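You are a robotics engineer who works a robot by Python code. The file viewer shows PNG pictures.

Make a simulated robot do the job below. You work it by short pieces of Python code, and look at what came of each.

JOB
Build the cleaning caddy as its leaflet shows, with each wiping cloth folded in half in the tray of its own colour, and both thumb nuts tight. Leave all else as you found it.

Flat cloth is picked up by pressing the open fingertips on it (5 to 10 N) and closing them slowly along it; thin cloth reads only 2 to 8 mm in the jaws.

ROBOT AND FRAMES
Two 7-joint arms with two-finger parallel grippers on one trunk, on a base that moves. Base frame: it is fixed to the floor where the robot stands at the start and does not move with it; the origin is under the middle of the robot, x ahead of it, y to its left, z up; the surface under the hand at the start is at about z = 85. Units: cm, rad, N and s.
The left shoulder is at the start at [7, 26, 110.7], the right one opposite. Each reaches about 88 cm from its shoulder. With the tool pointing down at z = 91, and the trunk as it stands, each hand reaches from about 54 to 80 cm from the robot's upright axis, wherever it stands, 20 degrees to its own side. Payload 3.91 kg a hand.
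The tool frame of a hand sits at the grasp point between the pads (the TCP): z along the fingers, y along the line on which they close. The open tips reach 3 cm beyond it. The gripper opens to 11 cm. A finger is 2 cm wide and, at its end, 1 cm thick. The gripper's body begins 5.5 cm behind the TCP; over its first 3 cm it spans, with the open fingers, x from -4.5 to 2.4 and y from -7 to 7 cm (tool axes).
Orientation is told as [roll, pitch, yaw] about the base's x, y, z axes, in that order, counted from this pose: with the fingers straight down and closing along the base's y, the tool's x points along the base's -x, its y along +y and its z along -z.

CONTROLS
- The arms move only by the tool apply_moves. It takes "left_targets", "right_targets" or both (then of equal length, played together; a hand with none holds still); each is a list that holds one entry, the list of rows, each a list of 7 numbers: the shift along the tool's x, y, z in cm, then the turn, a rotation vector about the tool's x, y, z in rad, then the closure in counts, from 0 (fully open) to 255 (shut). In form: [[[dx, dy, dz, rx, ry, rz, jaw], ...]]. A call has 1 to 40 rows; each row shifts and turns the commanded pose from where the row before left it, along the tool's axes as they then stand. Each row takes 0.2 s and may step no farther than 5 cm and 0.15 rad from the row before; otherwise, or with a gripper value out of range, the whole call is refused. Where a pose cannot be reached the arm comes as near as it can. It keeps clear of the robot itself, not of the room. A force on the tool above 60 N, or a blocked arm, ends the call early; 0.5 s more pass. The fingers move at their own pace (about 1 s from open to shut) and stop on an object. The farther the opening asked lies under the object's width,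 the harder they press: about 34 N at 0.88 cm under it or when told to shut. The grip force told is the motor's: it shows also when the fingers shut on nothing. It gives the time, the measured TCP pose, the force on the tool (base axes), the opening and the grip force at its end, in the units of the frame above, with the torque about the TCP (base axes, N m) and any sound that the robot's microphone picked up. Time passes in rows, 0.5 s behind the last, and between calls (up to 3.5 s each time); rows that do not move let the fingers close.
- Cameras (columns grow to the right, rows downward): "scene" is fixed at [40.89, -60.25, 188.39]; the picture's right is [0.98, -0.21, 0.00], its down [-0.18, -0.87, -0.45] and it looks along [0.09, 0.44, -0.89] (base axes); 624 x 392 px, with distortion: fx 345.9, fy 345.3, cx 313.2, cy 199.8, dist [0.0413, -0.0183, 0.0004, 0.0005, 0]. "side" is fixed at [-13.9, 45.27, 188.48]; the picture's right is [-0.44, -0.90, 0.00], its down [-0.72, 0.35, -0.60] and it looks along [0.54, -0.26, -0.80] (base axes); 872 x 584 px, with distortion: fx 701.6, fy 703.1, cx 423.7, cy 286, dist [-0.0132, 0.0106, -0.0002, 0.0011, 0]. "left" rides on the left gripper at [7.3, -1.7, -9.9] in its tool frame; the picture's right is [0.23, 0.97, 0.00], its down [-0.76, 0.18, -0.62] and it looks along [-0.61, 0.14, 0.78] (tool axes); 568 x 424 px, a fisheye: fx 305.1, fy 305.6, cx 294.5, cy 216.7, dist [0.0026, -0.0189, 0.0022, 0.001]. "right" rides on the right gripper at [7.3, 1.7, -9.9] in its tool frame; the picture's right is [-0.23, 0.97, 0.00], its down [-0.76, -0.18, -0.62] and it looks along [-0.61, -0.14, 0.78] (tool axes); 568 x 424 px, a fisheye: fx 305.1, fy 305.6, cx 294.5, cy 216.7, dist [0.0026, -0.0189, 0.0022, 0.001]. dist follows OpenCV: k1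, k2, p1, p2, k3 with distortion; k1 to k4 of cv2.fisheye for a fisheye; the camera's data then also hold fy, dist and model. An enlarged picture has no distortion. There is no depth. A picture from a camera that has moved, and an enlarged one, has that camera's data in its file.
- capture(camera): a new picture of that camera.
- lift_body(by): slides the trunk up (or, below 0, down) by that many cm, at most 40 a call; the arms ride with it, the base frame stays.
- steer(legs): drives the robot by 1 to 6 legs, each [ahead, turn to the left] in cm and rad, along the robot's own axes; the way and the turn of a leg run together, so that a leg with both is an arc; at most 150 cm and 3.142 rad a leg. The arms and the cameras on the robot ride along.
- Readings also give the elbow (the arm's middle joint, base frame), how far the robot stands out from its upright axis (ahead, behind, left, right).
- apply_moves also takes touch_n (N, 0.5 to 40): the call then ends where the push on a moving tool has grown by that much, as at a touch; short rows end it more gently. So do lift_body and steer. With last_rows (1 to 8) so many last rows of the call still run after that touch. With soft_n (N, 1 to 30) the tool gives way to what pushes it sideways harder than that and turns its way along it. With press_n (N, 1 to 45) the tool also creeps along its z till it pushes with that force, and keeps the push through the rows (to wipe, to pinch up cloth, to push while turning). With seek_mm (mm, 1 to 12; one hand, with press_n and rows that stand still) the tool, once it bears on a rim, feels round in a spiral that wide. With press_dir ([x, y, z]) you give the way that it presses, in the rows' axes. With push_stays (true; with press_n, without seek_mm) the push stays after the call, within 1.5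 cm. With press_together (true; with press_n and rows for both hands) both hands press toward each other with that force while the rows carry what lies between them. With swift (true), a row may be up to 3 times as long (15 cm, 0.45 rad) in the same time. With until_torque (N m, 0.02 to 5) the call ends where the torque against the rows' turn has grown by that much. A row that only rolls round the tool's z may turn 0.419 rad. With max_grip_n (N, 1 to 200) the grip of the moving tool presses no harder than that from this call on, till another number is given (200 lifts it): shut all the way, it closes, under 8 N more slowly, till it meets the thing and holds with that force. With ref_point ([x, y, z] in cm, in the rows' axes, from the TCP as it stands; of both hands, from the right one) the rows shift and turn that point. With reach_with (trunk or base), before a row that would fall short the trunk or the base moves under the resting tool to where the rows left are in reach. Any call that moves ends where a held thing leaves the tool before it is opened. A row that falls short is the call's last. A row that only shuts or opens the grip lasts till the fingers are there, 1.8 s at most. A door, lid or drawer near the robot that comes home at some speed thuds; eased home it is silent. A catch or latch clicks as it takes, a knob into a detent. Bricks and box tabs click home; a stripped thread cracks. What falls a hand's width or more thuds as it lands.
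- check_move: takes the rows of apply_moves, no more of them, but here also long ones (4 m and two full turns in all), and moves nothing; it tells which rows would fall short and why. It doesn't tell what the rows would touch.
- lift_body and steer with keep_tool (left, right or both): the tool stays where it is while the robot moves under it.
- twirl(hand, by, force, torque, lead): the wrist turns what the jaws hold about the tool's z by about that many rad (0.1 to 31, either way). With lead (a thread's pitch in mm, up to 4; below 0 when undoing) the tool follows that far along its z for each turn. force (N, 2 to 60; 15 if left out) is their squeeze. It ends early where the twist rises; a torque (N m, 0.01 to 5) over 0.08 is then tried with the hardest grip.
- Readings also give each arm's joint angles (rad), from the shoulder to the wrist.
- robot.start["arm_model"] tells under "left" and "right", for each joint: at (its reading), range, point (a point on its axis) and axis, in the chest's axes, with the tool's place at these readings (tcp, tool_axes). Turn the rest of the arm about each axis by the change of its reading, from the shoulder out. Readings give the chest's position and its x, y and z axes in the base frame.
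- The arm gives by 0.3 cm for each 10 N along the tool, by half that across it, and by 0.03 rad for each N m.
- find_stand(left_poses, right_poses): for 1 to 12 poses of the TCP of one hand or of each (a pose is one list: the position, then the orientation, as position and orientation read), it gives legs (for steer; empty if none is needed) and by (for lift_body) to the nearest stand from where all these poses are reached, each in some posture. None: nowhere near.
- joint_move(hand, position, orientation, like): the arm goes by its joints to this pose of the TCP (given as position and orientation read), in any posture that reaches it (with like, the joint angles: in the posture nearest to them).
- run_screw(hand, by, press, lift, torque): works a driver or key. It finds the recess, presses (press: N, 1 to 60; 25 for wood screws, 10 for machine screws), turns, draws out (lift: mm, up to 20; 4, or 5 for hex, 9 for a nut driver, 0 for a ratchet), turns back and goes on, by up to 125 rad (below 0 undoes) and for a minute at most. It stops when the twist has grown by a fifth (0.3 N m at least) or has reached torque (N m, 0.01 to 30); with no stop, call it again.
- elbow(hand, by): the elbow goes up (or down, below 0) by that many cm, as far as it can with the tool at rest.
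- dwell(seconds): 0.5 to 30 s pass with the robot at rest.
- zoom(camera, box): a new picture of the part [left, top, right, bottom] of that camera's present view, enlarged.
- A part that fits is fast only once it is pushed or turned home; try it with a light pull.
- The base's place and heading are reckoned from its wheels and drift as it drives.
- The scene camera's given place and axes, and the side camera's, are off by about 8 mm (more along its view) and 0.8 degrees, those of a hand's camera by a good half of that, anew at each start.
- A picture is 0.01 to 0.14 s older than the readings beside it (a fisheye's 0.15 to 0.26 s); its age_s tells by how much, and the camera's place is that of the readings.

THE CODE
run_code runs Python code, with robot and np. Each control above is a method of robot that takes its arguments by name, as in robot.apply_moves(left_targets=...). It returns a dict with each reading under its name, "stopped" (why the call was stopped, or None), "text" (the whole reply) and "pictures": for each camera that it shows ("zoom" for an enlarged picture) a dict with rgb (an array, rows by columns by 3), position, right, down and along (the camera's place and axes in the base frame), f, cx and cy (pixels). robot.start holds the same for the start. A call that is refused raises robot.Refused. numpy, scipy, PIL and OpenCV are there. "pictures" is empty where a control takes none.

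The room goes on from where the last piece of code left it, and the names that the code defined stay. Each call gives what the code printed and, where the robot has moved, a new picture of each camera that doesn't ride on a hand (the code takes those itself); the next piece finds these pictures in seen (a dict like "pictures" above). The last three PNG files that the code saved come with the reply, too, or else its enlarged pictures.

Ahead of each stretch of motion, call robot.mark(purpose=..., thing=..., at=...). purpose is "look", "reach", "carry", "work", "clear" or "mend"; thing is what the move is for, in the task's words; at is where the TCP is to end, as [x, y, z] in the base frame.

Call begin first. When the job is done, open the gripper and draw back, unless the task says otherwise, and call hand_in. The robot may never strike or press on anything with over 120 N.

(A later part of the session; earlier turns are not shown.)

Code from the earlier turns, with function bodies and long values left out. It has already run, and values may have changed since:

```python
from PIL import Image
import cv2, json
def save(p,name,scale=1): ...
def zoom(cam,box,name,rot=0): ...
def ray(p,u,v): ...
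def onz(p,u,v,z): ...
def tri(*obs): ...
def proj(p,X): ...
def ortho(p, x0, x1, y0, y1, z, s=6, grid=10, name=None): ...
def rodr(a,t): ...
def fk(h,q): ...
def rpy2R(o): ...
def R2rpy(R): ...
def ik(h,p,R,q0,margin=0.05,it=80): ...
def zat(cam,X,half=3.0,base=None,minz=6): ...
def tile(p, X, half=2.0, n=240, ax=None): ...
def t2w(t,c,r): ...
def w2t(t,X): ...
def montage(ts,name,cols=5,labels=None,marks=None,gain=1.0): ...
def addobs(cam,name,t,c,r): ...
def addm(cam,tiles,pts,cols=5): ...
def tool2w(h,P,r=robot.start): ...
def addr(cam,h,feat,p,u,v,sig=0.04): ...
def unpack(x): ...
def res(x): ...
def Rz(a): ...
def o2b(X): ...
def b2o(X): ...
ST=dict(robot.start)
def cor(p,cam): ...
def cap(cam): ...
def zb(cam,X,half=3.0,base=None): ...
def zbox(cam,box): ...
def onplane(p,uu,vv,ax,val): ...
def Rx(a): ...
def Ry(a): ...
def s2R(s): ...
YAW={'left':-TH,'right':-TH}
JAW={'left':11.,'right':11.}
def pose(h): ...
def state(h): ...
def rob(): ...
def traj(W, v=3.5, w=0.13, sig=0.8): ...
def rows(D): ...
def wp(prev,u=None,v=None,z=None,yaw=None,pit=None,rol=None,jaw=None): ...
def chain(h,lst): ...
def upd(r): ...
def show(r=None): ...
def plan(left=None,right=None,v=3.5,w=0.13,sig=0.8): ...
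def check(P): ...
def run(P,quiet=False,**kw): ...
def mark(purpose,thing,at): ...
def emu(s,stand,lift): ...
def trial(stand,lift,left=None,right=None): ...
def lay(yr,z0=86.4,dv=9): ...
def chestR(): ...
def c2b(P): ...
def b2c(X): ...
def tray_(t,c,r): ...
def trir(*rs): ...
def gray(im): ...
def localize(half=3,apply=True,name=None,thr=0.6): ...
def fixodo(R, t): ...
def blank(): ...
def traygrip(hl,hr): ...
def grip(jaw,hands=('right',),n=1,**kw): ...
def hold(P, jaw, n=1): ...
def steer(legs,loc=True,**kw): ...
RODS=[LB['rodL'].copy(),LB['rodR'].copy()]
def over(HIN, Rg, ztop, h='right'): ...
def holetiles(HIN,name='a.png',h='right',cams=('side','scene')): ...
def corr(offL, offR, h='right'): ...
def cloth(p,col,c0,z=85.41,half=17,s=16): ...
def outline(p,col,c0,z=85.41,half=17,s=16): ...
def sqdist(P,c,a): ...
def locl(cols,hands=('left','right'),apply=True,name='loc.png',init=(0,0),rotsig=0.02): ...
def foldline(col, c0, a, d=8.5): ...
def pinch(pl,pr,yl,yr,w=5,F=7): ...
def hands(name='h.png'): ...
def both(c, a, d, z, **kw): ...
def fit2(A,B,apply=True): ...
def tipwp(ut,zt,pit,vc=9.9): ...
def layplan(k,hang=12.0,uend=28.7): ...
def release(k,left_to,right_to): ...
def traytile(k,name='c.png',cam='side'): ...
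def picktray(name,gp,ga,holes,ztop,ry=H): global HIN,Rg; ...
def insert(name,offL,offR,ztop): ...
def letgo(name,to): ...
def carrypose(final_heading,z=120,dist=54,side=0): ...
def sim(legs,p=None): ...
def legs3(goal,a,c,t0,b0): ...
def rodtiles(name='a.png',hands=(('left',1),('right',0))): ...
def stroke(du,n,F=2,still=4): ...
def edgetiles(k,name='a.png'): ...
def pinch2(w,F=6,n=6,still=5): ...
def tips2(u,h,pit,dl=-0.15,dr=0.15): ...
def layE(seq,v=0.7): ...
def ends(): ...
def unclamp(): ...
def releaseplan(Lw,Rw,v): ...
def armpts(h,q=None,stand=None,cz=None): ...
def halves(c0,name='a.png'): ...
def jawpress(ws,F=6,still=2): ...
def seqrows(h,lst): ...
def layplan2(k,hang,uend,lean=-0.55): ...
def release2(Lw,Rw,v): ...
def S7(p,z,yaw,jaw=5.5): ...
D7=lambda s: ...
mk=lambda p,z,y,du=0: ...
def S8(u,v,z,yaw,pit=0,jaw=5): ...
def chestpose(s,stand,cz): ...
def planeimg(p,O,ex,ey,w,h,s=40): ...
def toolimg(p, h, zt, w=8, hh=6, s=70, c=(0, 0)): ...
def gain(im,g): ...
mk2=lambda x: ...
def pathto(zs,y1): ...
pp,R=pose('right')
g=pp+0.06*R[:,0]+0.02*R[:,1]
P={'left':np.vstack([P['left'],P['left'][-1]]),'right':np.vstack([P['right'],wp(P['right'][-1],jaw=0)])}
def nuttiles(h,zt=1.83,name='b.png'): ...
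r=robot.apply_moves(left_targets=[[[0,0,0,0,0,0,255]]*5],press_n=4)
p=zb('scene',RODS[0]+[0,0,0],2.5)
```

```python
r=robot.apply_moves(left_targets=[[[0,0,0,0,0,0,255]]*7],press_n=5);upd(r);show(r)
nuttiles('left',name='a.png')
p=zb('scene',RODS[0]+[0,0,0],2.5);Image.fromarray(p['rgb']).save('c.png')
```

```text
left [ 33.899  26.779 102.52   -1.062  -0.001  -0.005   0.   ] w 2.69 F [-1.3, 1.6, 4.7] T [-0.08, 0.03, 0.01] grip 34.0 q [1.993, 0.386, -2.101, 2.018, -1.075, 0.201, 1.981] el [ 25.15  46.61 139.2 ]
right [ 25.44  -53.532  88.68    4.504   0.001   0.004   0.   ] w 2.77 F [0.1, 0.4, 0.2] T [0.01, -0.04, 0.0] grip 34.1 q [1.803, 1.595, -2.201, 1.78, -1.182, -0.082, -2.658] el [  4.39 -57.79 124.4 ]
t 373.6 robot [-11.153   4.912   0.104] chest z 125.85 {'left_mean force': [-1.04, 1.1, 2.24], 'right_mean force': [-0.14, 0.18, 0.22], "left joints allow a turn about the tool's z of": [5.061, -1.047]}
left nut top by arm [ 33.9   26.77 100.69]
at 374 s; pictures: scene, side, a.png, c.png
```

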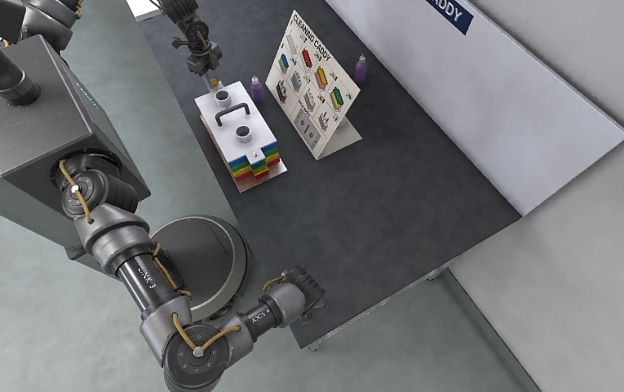

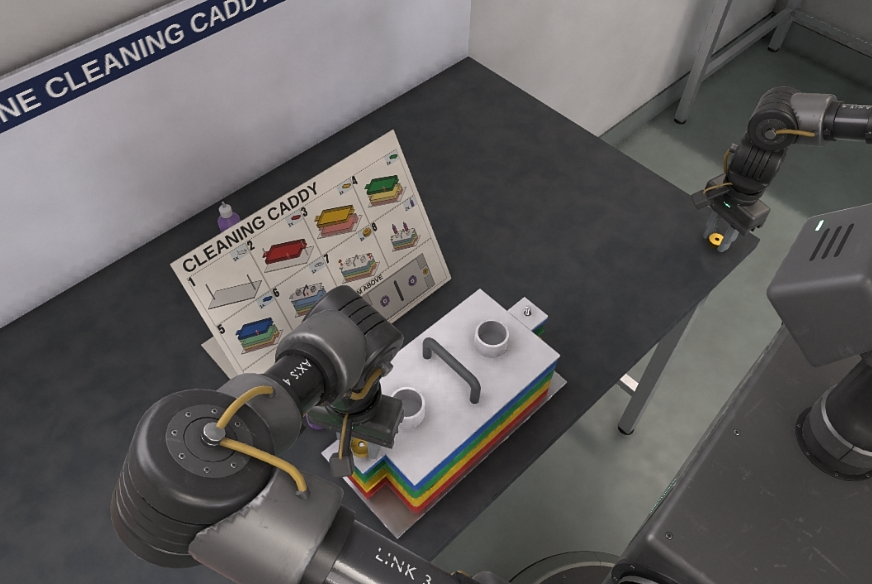

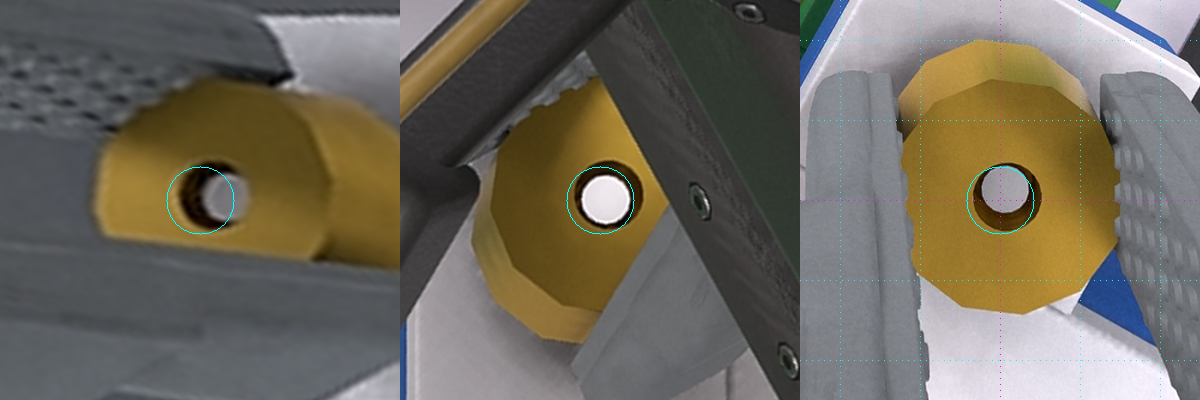

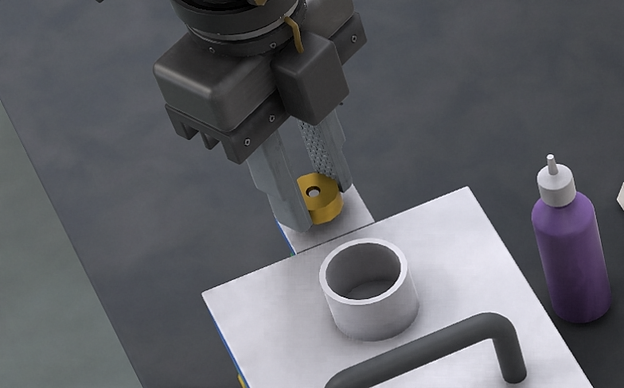

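```python
p=zbox('scene',[305,85,350,135]);Image.fromarray(p['rgb']).save('a.png')
p=zbox('side',[330,205,440,300]);Image.fromarray(p['rgb']).save('b.png')
ts=[]
for cam in('side','scene'):
    X=np.r_[RODS[1][:2],98.9];t=tile(zb(cam,X,3),X,half=3,n=480);t['marks']=[(240,240,44)];ts.append(t)
montage(ts,'c.png',cols=2)
```

```text
at 374 s; pictures: a.png, b.png, c.png
```

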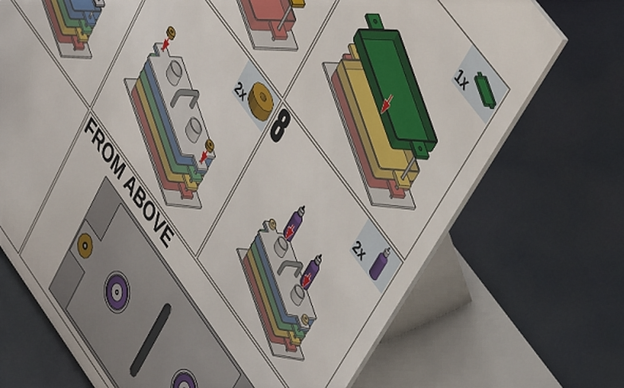

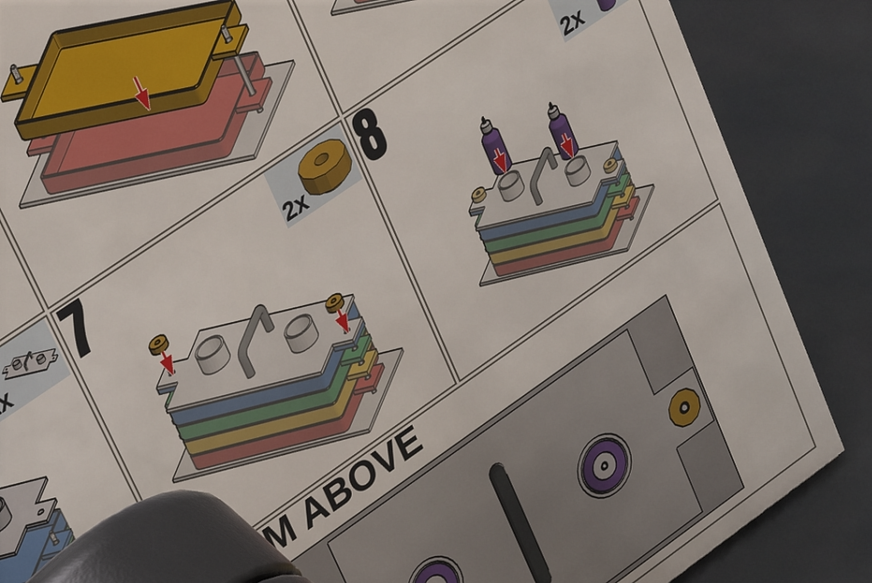

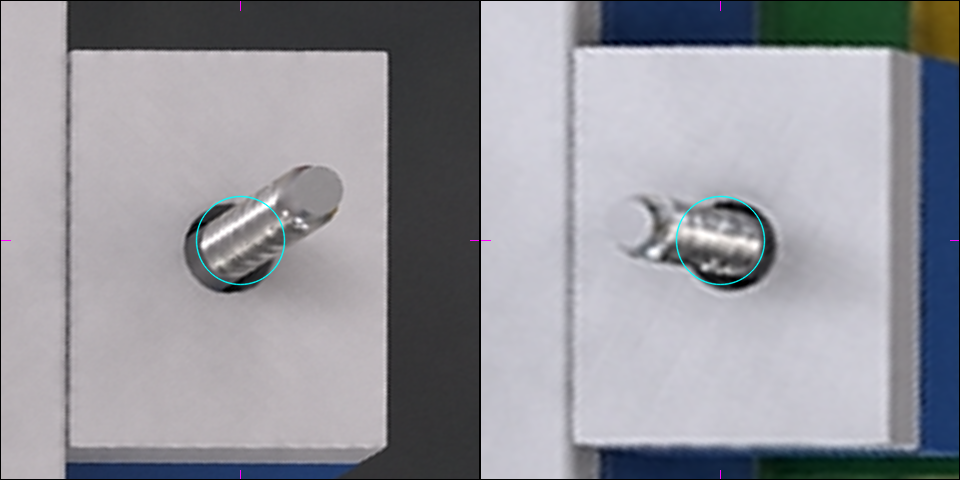

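```python
def syncyaw(h):
    # choose the 2 pi branch of the yaw from the last wrist joint
    s=state(h);return s
q7=ST['left_joint angles'][6];y0=state('left')[3]
mark('work','thumb nut',[33.9,26.75,102.2])
r=robot.twirl(hand='left',by=7.0,force=15,lead=1.25);upd(r)
YAW['left']=y0+(ST['left_joint angles'][6]-q7);JAW['left']=ST['left_gripper_width']
print(r['text']);show(r)
nuttiles('left',name='a.png')
p=zb('scene',RODS[0]+[0,0,0],2.5);Image.fromarray(p['rgb']).save('c.png')
```

```text
time: 386.9
left_position: [24.01, 36.33, 102.34]
left_orientation: [0.005, 0.005, 1.67]
left_force: [-0.7, 0.6, 0.1]
left_mean force: [-0.51, 1.03, 0.69]
left_wrist_torque: [-0.09, -0.09, 0.01]
left_gripper_width: 4.23
left_finger_force: 0.1
left_joint angles: [1.885, 0.421, -1.937, 1.997, -1.239, 0.173, -1.911]
left_elbow: [9.6, 53.9, 135.9]
right_position: [40.72, -42.54, 88.68]
right_orientation: [-0.002, 0.002, -1.466]
right_force: [-0.2, -0.5, 0.6]
right_mean force: [-0.12, 0.38, 0.64]
right_wrist_torque: [-0.02, -0.03, -0.01]
right_gripper_width: 2.77
right_finger_force: 33.8
right_joint angles: [1.803, 1.595, -2.201, 1.78, -1.183, -0.082, -2.658]
right_elbow: [22.0, -53.1, 124.5]
trunk travel left (down, up): [-76.9, 17.1]
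robot x, y, heading: [-12.2, 1.7, 0.419]
stands out: [53.0, 28.0, 46.0, 70.0]
chest position: [-12.21, 1.61, 125.87]
chest axes: [[0.9132, 0.4076, -0.0002], [-0.4076, 0.9132, 0.0001], [0.0002, 0.0, 1.0]]
fingers rolled: 6.999
strokes: 3
left [ 34.004  26.619 102.34   -4.928   0.006  -0.004   4.23 ] w 4.23 F [-0.7, 0.6, 0.1] T [-0.09, -0.09, 0.01] grip 0.1 q [1.885, 0.421, -1.937, 1.997, -1.239, 0.173, -1.911] el [ 25.75  47.79 135.9 ]
right [ 25.456 -53.547  88.68    4.502   0.002   0.002   0.   ] w 2.77 F [-0.2, -0.5, 0.6] T [-0.02, -0.03, -0.01] grip 33.8 q [1.803, 1.595, -2.201, 1.78, -1.183, -0.082, -2.658] el [  4.39 -57.79 124.5 ]
t 386.9 robot [-11.153   4.912   0.104] chest z 125.87 {'left_mean force': [-0.51, 1.03, 0.69], 'right_mean force': [-0.12, 0.38, 0.64], 'fingers rolled': 6.999, 'strokes': 3}
left nut top by arm [ 33.99  26.61 100.51]
at 387 s; pictures: scene, side, a.png, c.png
```

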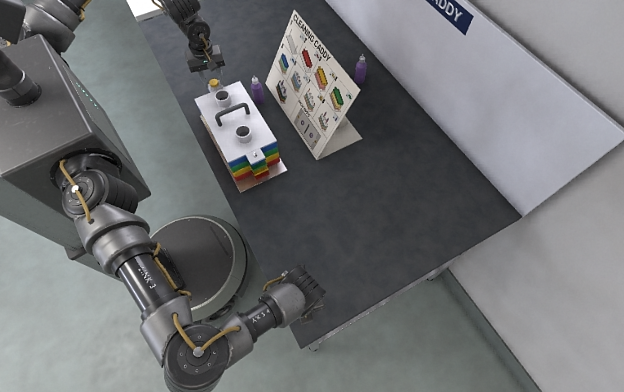

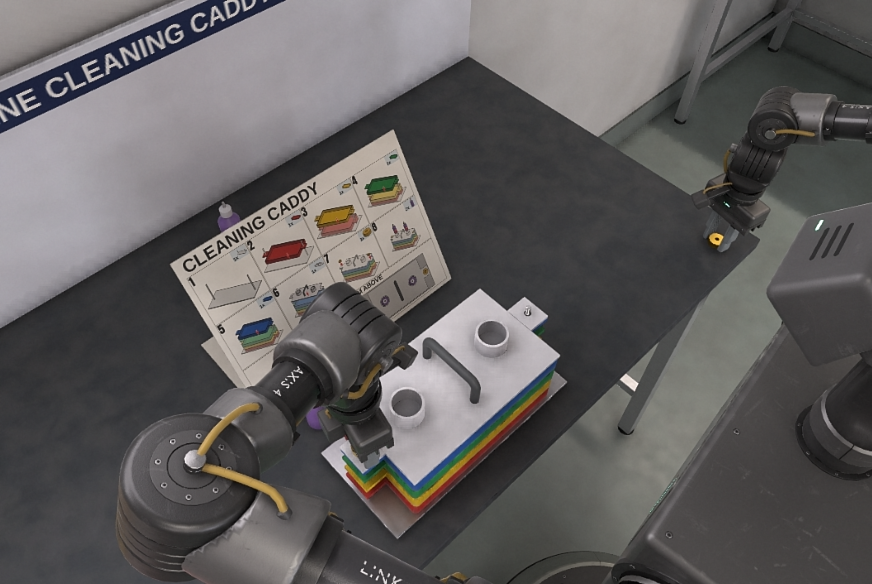

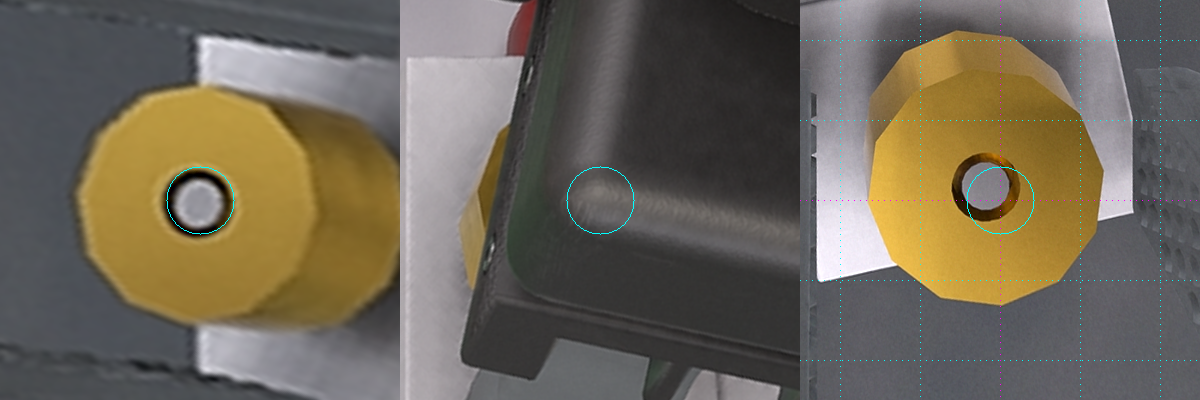

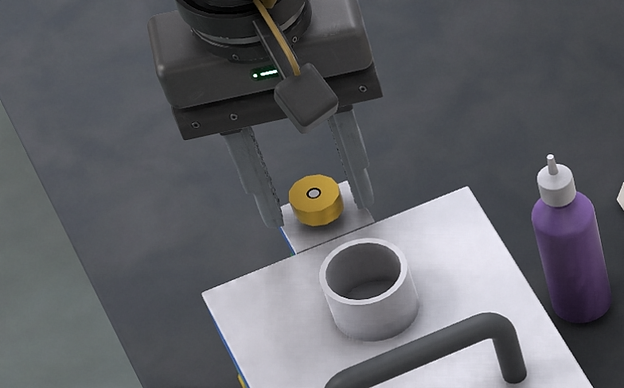

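```python
def twirl(h,**kw):
    q7=ST[h+'_joint angles'][6];y0=state(h)[3]
    r=robot.twirl(hand=h,**kw);upd(r)
    YAW[h]=y0+(ST[h+'_joint angles'][6]-q7);JAW[h]=ST[h+'_gripper_width']
    show(r);print([l for l in r['text'].split('\n') if not l.startswith(('left_','right_','chest','robot x','stands','trunk'))]);return r
r=twirl('left',by=22.0,force=15,lead=1.25,torque=0.5)
nuttiles('left',name='a.png')
p=zb('scene',RODS[0]+[0,0,0],2.5);Image.fromarray(p['rgb']).save('c.png')
```

```text
STOPPED: the twist at the wrist rose to the torque asked for
left [ 33.988  26.666 102.07   -2.577   0.002  -0.006   4.28 ] w 4.28 F [-0.1, 0.3, 0.0] T [-0.04, -0.02, 0.0] grip 0.1 q [1.71, 0.459, -1.672, 1.979, -1.48, 0.101, 0.407] el [ 26.37  49.06 130.5 ]
right [ 25.45  -53.535  88.68    4.504   0.002   0.005   0.   ] w 2.77 F [-0.4, 0.3, 0.2] T [-0.01, -0.04, 0.0] grip 34.2 q [1.803, 1.595, -2.201, 1.78, -1.183, -0.082, -2.658] el [  4.39 -57.79 124.5 ]
t 433.1 robot [-11.153   4.912   0.104] chest z 125.87 {'left_mean force': [-0.1, 0.59, 0.18], 'right_mean force': [-0.3, 0.13, 0.45], 'fingers rolled': 13.369, 'strokes': 8}
['time: 433.1', 'fingers rolled: 13.369', 'strokes: 8', 'stopped: the twist at the wrist rose to the torque asked for']
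left nut top by arm [ 33.98  26.66 100.24]
at 433 s; pictures: scene, side, a.png, c.png
```

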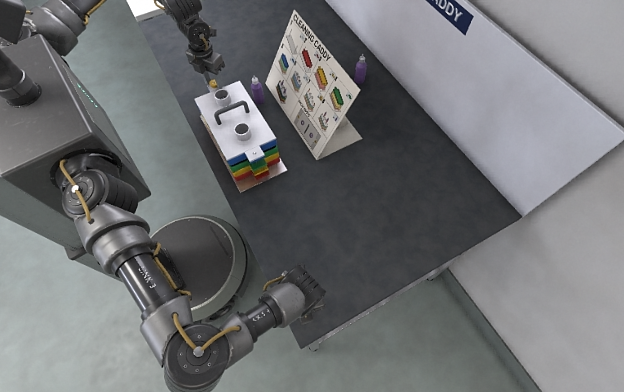

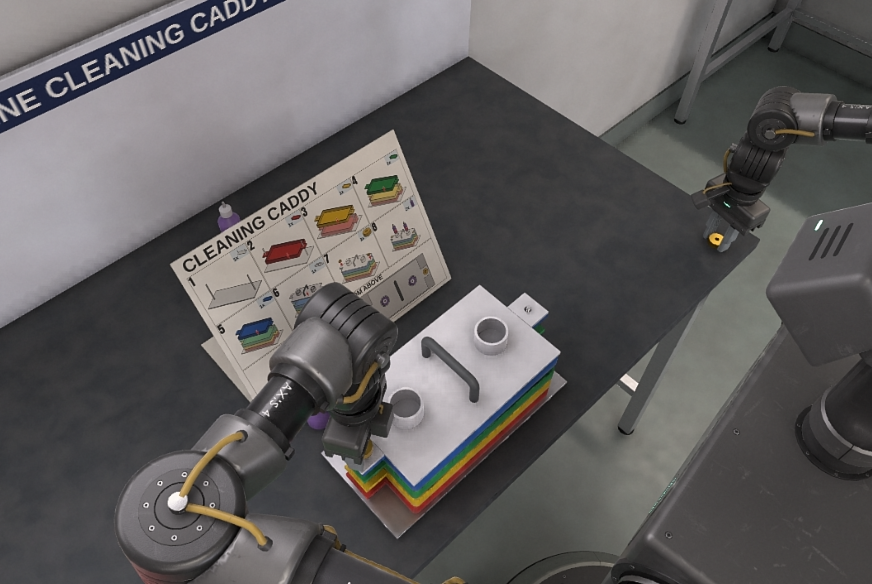

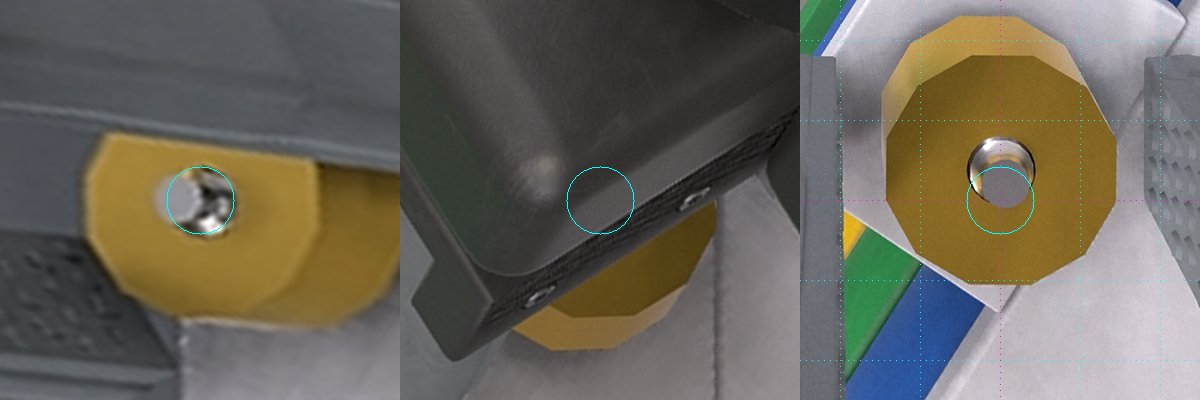

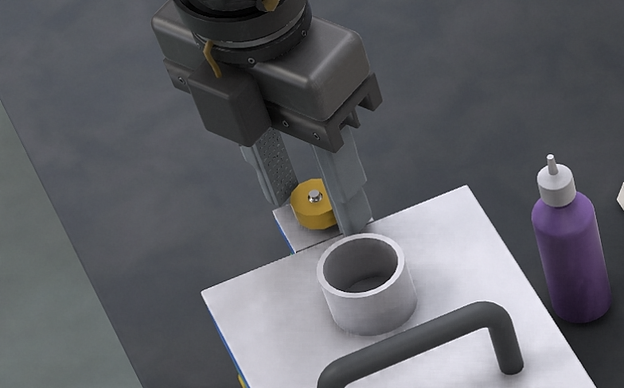

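```python
p=zb('scene',[34,-3,96],6);Image.fromarray(p['rgb']).save('a.png')
p=zb('side',[32,8,95],15);Image.fromarray(p['rgb']).save('b.png')
ts=[]
for cam in('side','scene'):
    X=np.r_[RODS[1][:2],98.9];t=tile(zb(cam,X,3),X,half=3,n=480);t['marks']=[(240,240,44)];ts.append(t)
montage(ts,'c.png',cols=2)
```

```text
at 433 s; pictures: a.png, b.png, c.png
```

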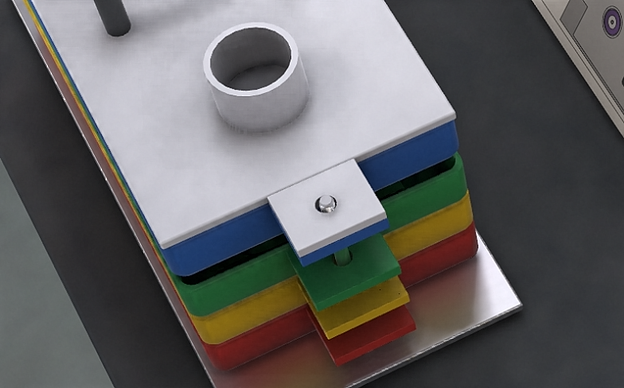

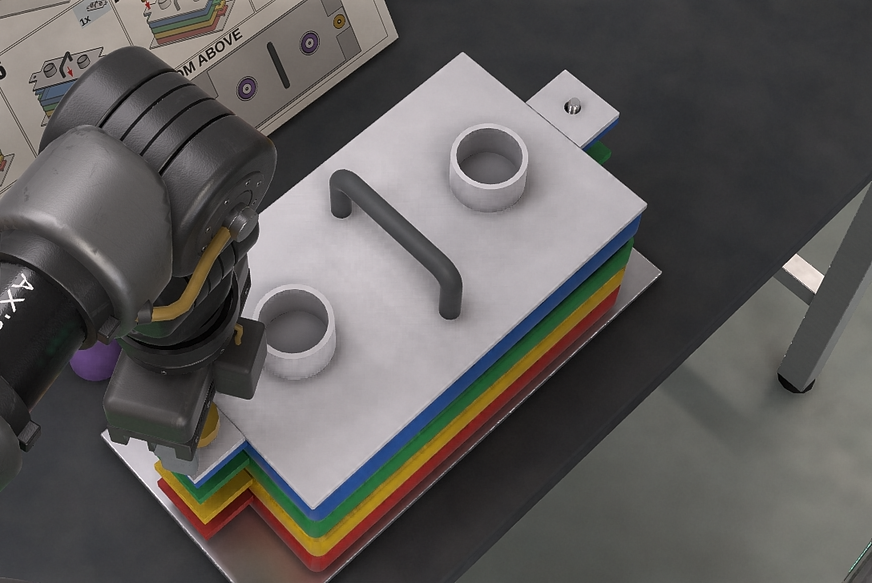

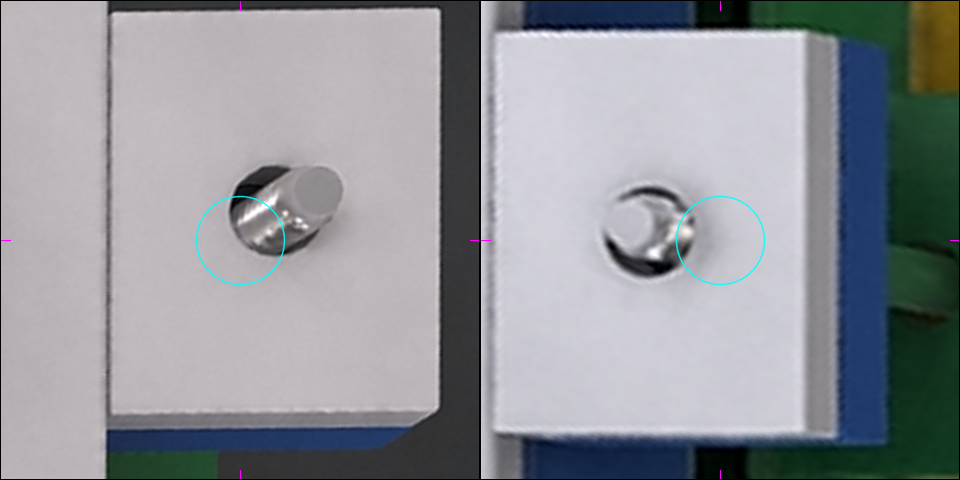

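```python
P=plan(right=[dict(z=91.5),dict(u=32,v=-35,z=98),dict(u=34.3,v=-17,z=108),dict(u=33.95,v=-7.6,z=108),dict(u=33.95,v=-6.97,z=104.7,pit=0,rol=0)],v=[1.5,3.5,3.5,3,1.2])
r=check(P)
if 'every row' in r['text']:
    mark('carry','thumb nut',[33.95,-6.97,104.7]);r=run(P)
    nuttiles('right',1.84,name='a.png')
```

```text
23 rows: every row is in reach
left [ 34.004  26.682 102.06   -2.577   0.002  -0.006   4.28 ] w 4.28 F [0.1, 0.0, -0.1] T [0.0, 0.01, 0.0] grip 0.0 q [1.71, 0.459, -1.674, 1.979, -1.478, 0.101, 0.407] el [ 26.37  49.06 130.5 ]
right [ 34.009  -6.87  104.39    4.502  -0.004  -0.004   0.   ] w 2.77 F [0.2, 0.0, -0.7] T [0.0, 0.03, 0.0] grip 33.8 q [1.967, 0.412, -1.944, 2.15, -1.206, 0.187, -1.121] el [ 33.06 -29.17 138.7 ]
t 438.1 robot [-11.153   4.912   0.104] chest z 125.89 {"right joints allow a turn about the tool's z of": [4.014, -1.92]}
right nut top by arm [ 34.02  -6.88 102.55]
at 438 s; pictures: scene, side, a.png
```

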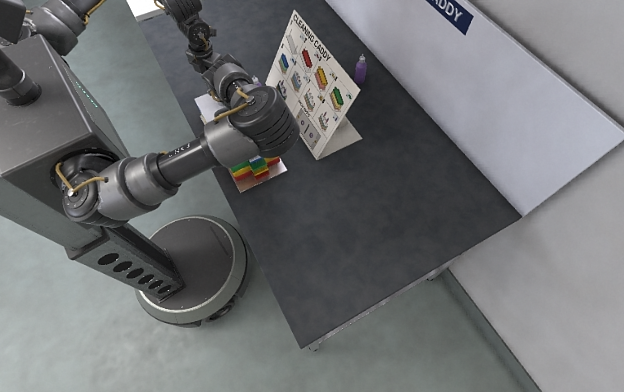

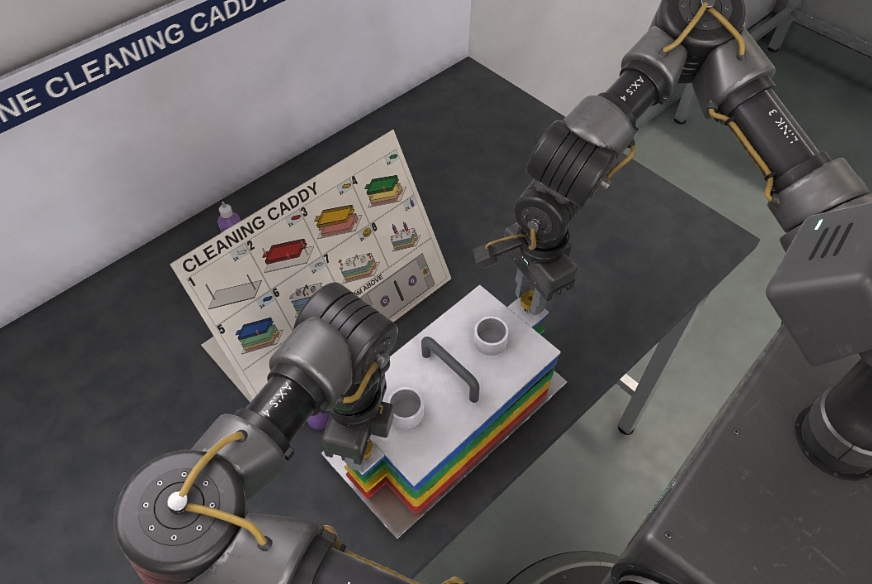

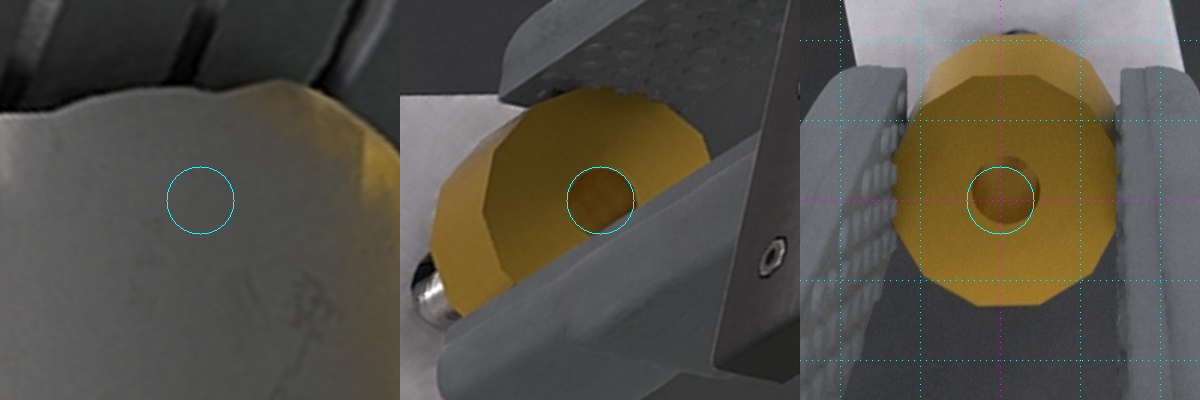

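```python
mark('work','thumb nut',[33.97,-6.85,102.5])
r=robot.apply_moves(right_targets=[[[0,0,0,0,0,0,255]]*14],press_n=8);upd(r);show(r)
nuttiles('right',1.84,name='a.png')
p=zb('side',[32,8,95],15);Image.fromarray(p['rgb']).save('b.png')
p=zb('scene',[34,-5,94],6);Image.fromarray(p['rgb']).save('c.png')
```

```text
left [ 33.95   26.71  102.07   -2.577   0.002  -0.006   4.28 ] w 4.28 F [0.0, 0.4, -0.1] T [-0.05, -0.01, 0.0] grip 0.1 q [1.71, 0.459, -1.674, 1.979, -1.478, 0.101, 0.407] el [ 26.37  49.06 130.5 ]
right [ 33.999  -6.804 103.26    4.502  -0.007  -0.001   0.   ] w 2.72 F [0.5, 0.6, 7.4] T [0.04, 0.0, 0.0] grip 33.5 q [1.939, 0.41, -1.953, 2.147, -1.201, 0.155, -1.124] el [ 33.41 -29.07 137.8 ]
t 441.2 robot [-11.153   4.912   0.104] chest z 125.89 {'left_mean force': [0.13, 0.22, -0.2], 'right_mean force': [0.17, 0.51, 4.32], "right joints allow a turn about the tool's z of": [4.014, -1.92]}
right nut top by arm [ 34.01  -6.81 101.42]
at 441 s; pictures: scene, side, a.png, b.png, c.png
```

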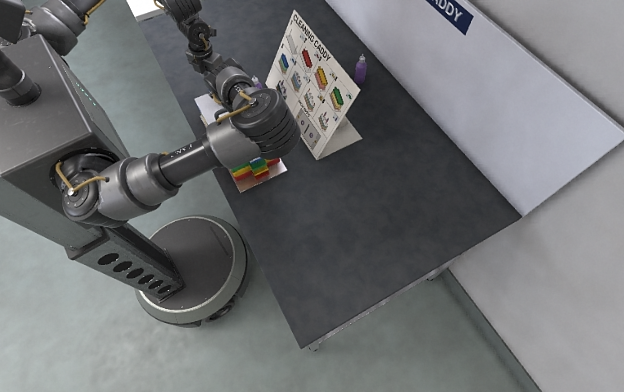

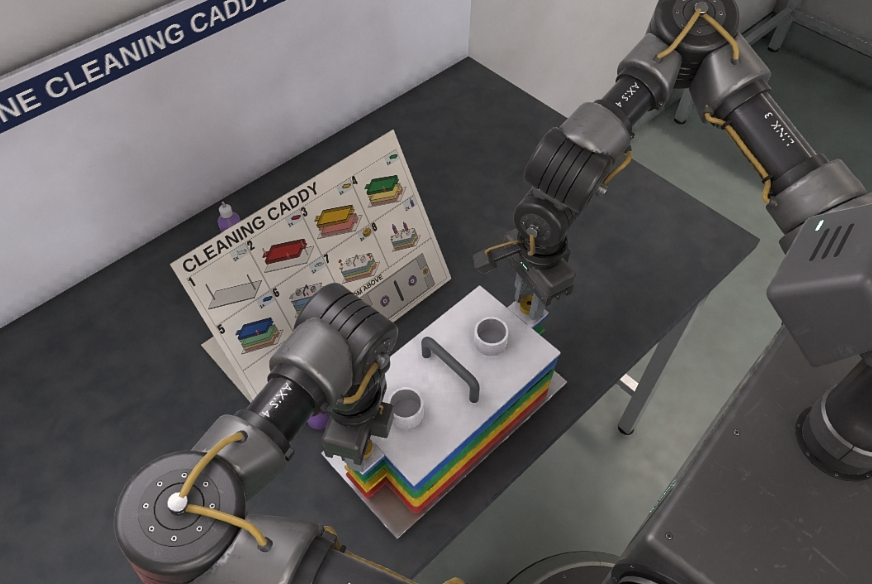

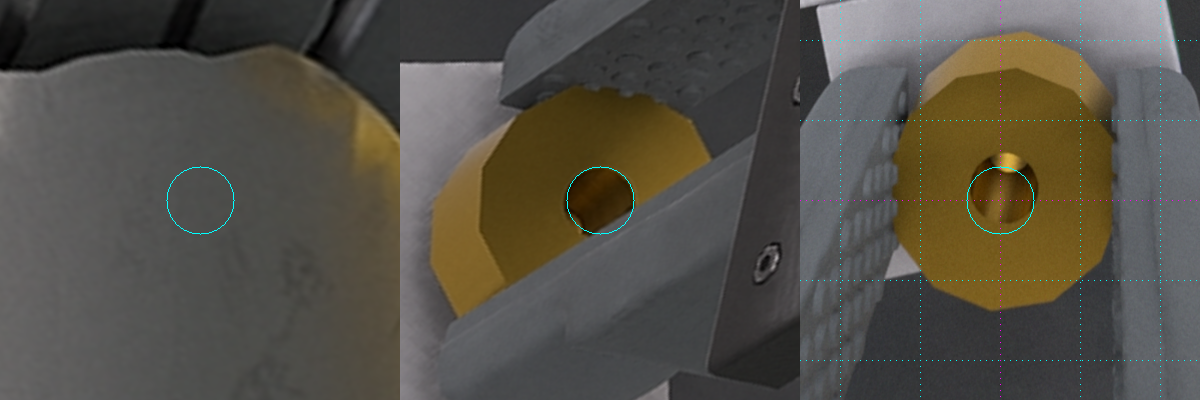

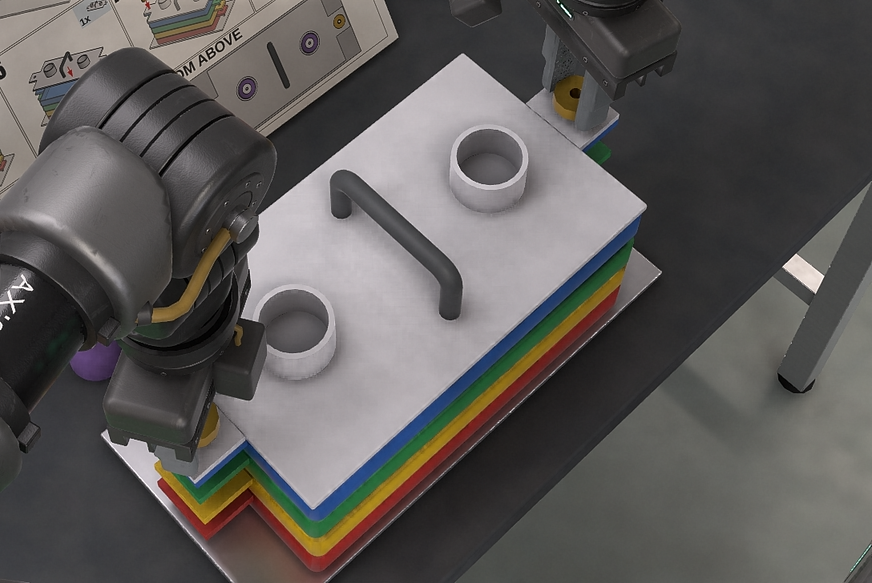

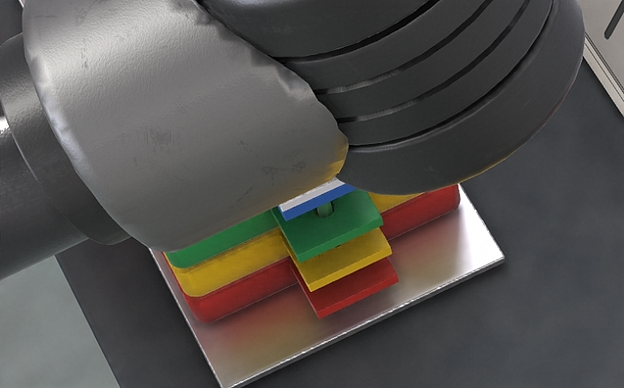

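```python
mark('mend','thumb nut',[33.97,26.68,102.15])
r=twirl('left',by=-4.5,force=35,lead=-1.25)
p=zb('side',[32,8,95],15);Image.fromarray(p['rgb']).save('b.png')
p=zb('scene',[34,-5,94],6);Image.fromarray(p['rgb']).save('c.png')
nuttiles('left',name='a.png')
```

```text
left [ 33.935  26.568 102.37   -1.207  -0.013  -0.003   4.31 ] w 4.31 F [0.0, 0.2, 0.0] T [-0.03, -0.01, -0.01] grip 0.1 q [1.73, 0.456, -1.693, 1.995, -1.461, 0.096, 1.794] el [ 26.34  48.96 131.2 ]
right [ 33.98   -6.83  102.96    4.502  -0.004  -0.003   0.   ] w 2.72 F [-0.6, 1.3, -0.2] T [0.07, -0.02, 0.0] grip 34.3 q [1.932, 0.408, -1.957, 2.147, -1.199, 0.148, -1.124] el [ 33.54 -29.   137.59]
t 457.8 robot [-11.153   4.912   0.104] chest z 125.97 {'left_mean force': [-0.31, -0.3, -2.45], 'right_mean force': [-1.02, 1.29, -0.78], 'fingers rolled': -4.503, 'strokes': 4}
['time: 457.8', 'fingers rolled: -4.503', 'strokes: 4']
left nut top by arm [ 33.96  26.56 100.54]
at 458 s; pictures: scene, side, b.png, c.png, a.png
```

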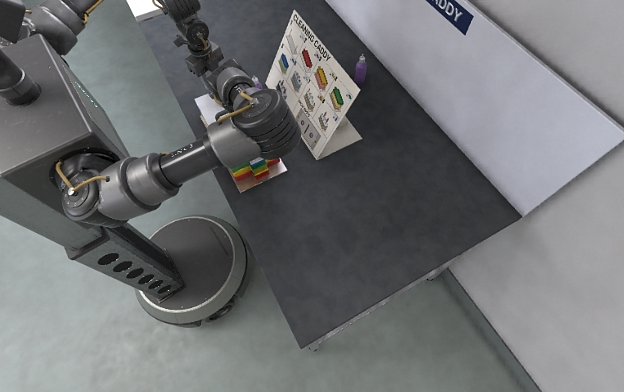

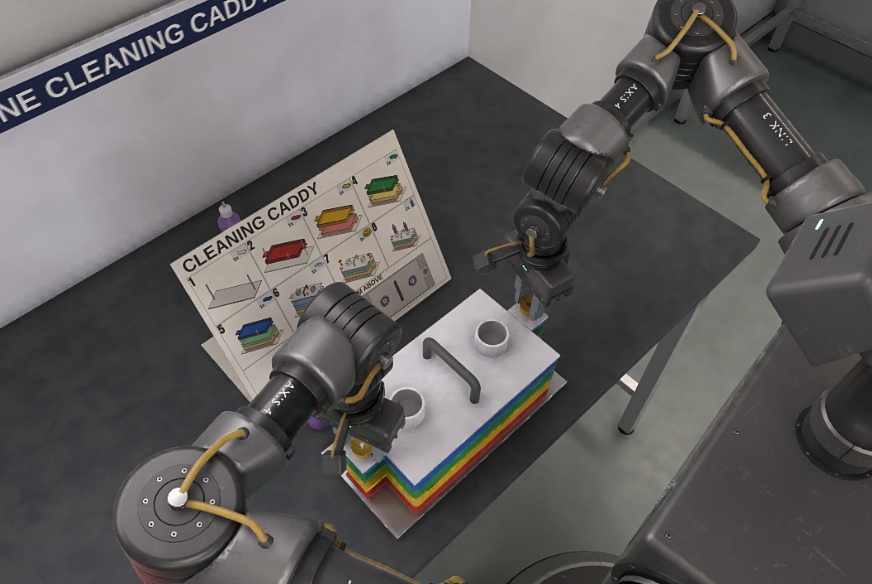

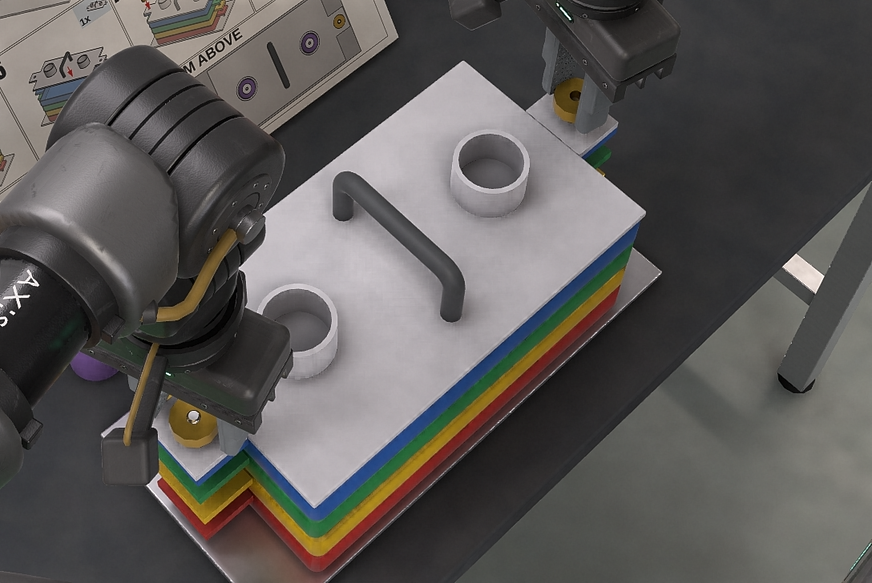

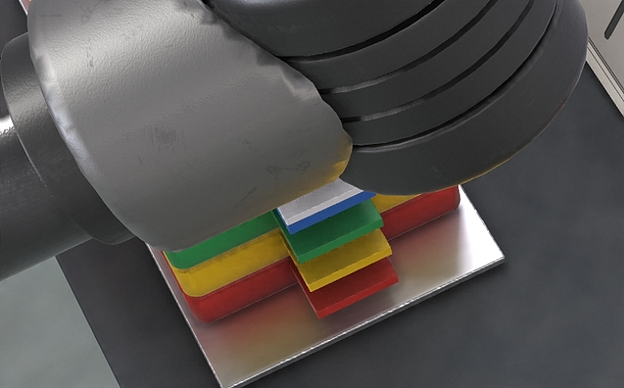

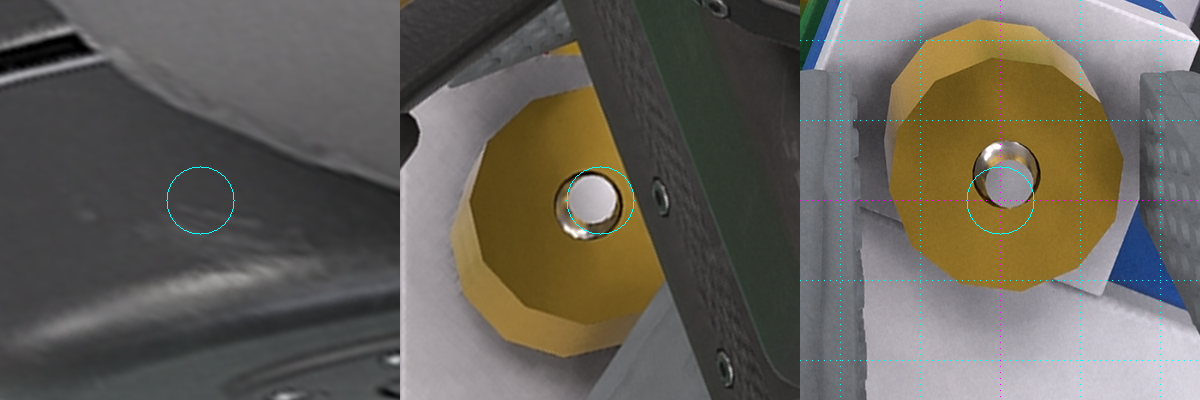

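```python
mark('work','thumb nut',[33.97,-6.85,102.1])
r=robot.apply_moves(right_targets=[[[0,0,0,0,0,0,255]]*8],press_n=5);upd(r);show(r)
if state('right')[2]<102.7 and ST['right_force'][2]>2.5:
    r=twirl('right',by=26.0,force=15,lead=1.25,torque=0.5)
p=zb('side',[32,8,95],15);Image.fromarray(p['rgb']).save('b.png')
nuttiles('right',1.84,name='a.png');nuttiles('left',name='c.png')
```

```text
left [ 33.875  26.577 102.33   -1.209  -0.012  -0.003   4.31 ] w 4.31 F [0.0, 0.4, 0.1] T [-0.05, 0.01, -0.01] grip 0.1 q [1.728, 0.456, -1.693, 1.995, -1.461, 0.096, 1.794] el [ 26.31  48.87 131.1 ]
right [ 33.977  -6.807 102.54    4.502  -0.002  -0.002   0.   ] w 2.72 F [-2.5, -0.2, 3.1] T [0.06, 0.16, -0.01] grip 33.8 q [1.922, 0.407, -1.96, 2.14, -1.197, 0.141, -1.131] el [ 33.64 -29.04 137.2 ]
t 459.6 robot [-11.163   4.915   0.104] chest z 125.95 {'left_mean force': [-0.02, 0.33, -0.03], 'right_mean force': [-1.48, 0.44, 2.21], "right joints allow a turn about the tool's z of": [4.014, -1.92]}
STOPPED: the twist at the wrist rose to the torque asked for
left [ 33.925  26.602 102.3    -1.209  -0.012  -0.003   4.31 ] w 4.31 F [-0.1, 0.0, -0.1] T [0.0, -0.01, 0.0] grip 0.2 q [1.728, 0.457, -1.693, 1.995, -1.461, 0.096, 1.794] el [ 26.34  48.96 131.1 ]
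right [ 34.     -6.899 102.1     3.729   0.003  -0.004   4.31 ] w 4.31 F [-0.1, -0.3, -0.2] T [0.04, -0.01, 0.0] grip 0.1 q [1.742, 0.447, -1.705, 2.124, -1.442, 0.103, -0.38] el [ 34.75 -30.13 131.6 ]
t 510.5 robot [-11.153   4.912   0.104] chest z 125.95 {'left_mean force': [-0.01, 0.1, -0.22], 'right_mean force': [-0.38, -0.04, -0.15], 'fingers rolled': 19.565, 'strokes': 9}
['time: 510.5', 'fingers rolled: 19.565', 'strokes: 9', 'stopped: the twist at the wrist rose to the torque asked for']
right nut top by arm [ 33.99  -6.91 100.26]
left nut top by arm [ 33.95  26.6  100.47]
at 511 s; pictures: scene, side, b.png, a.png, c.png
```

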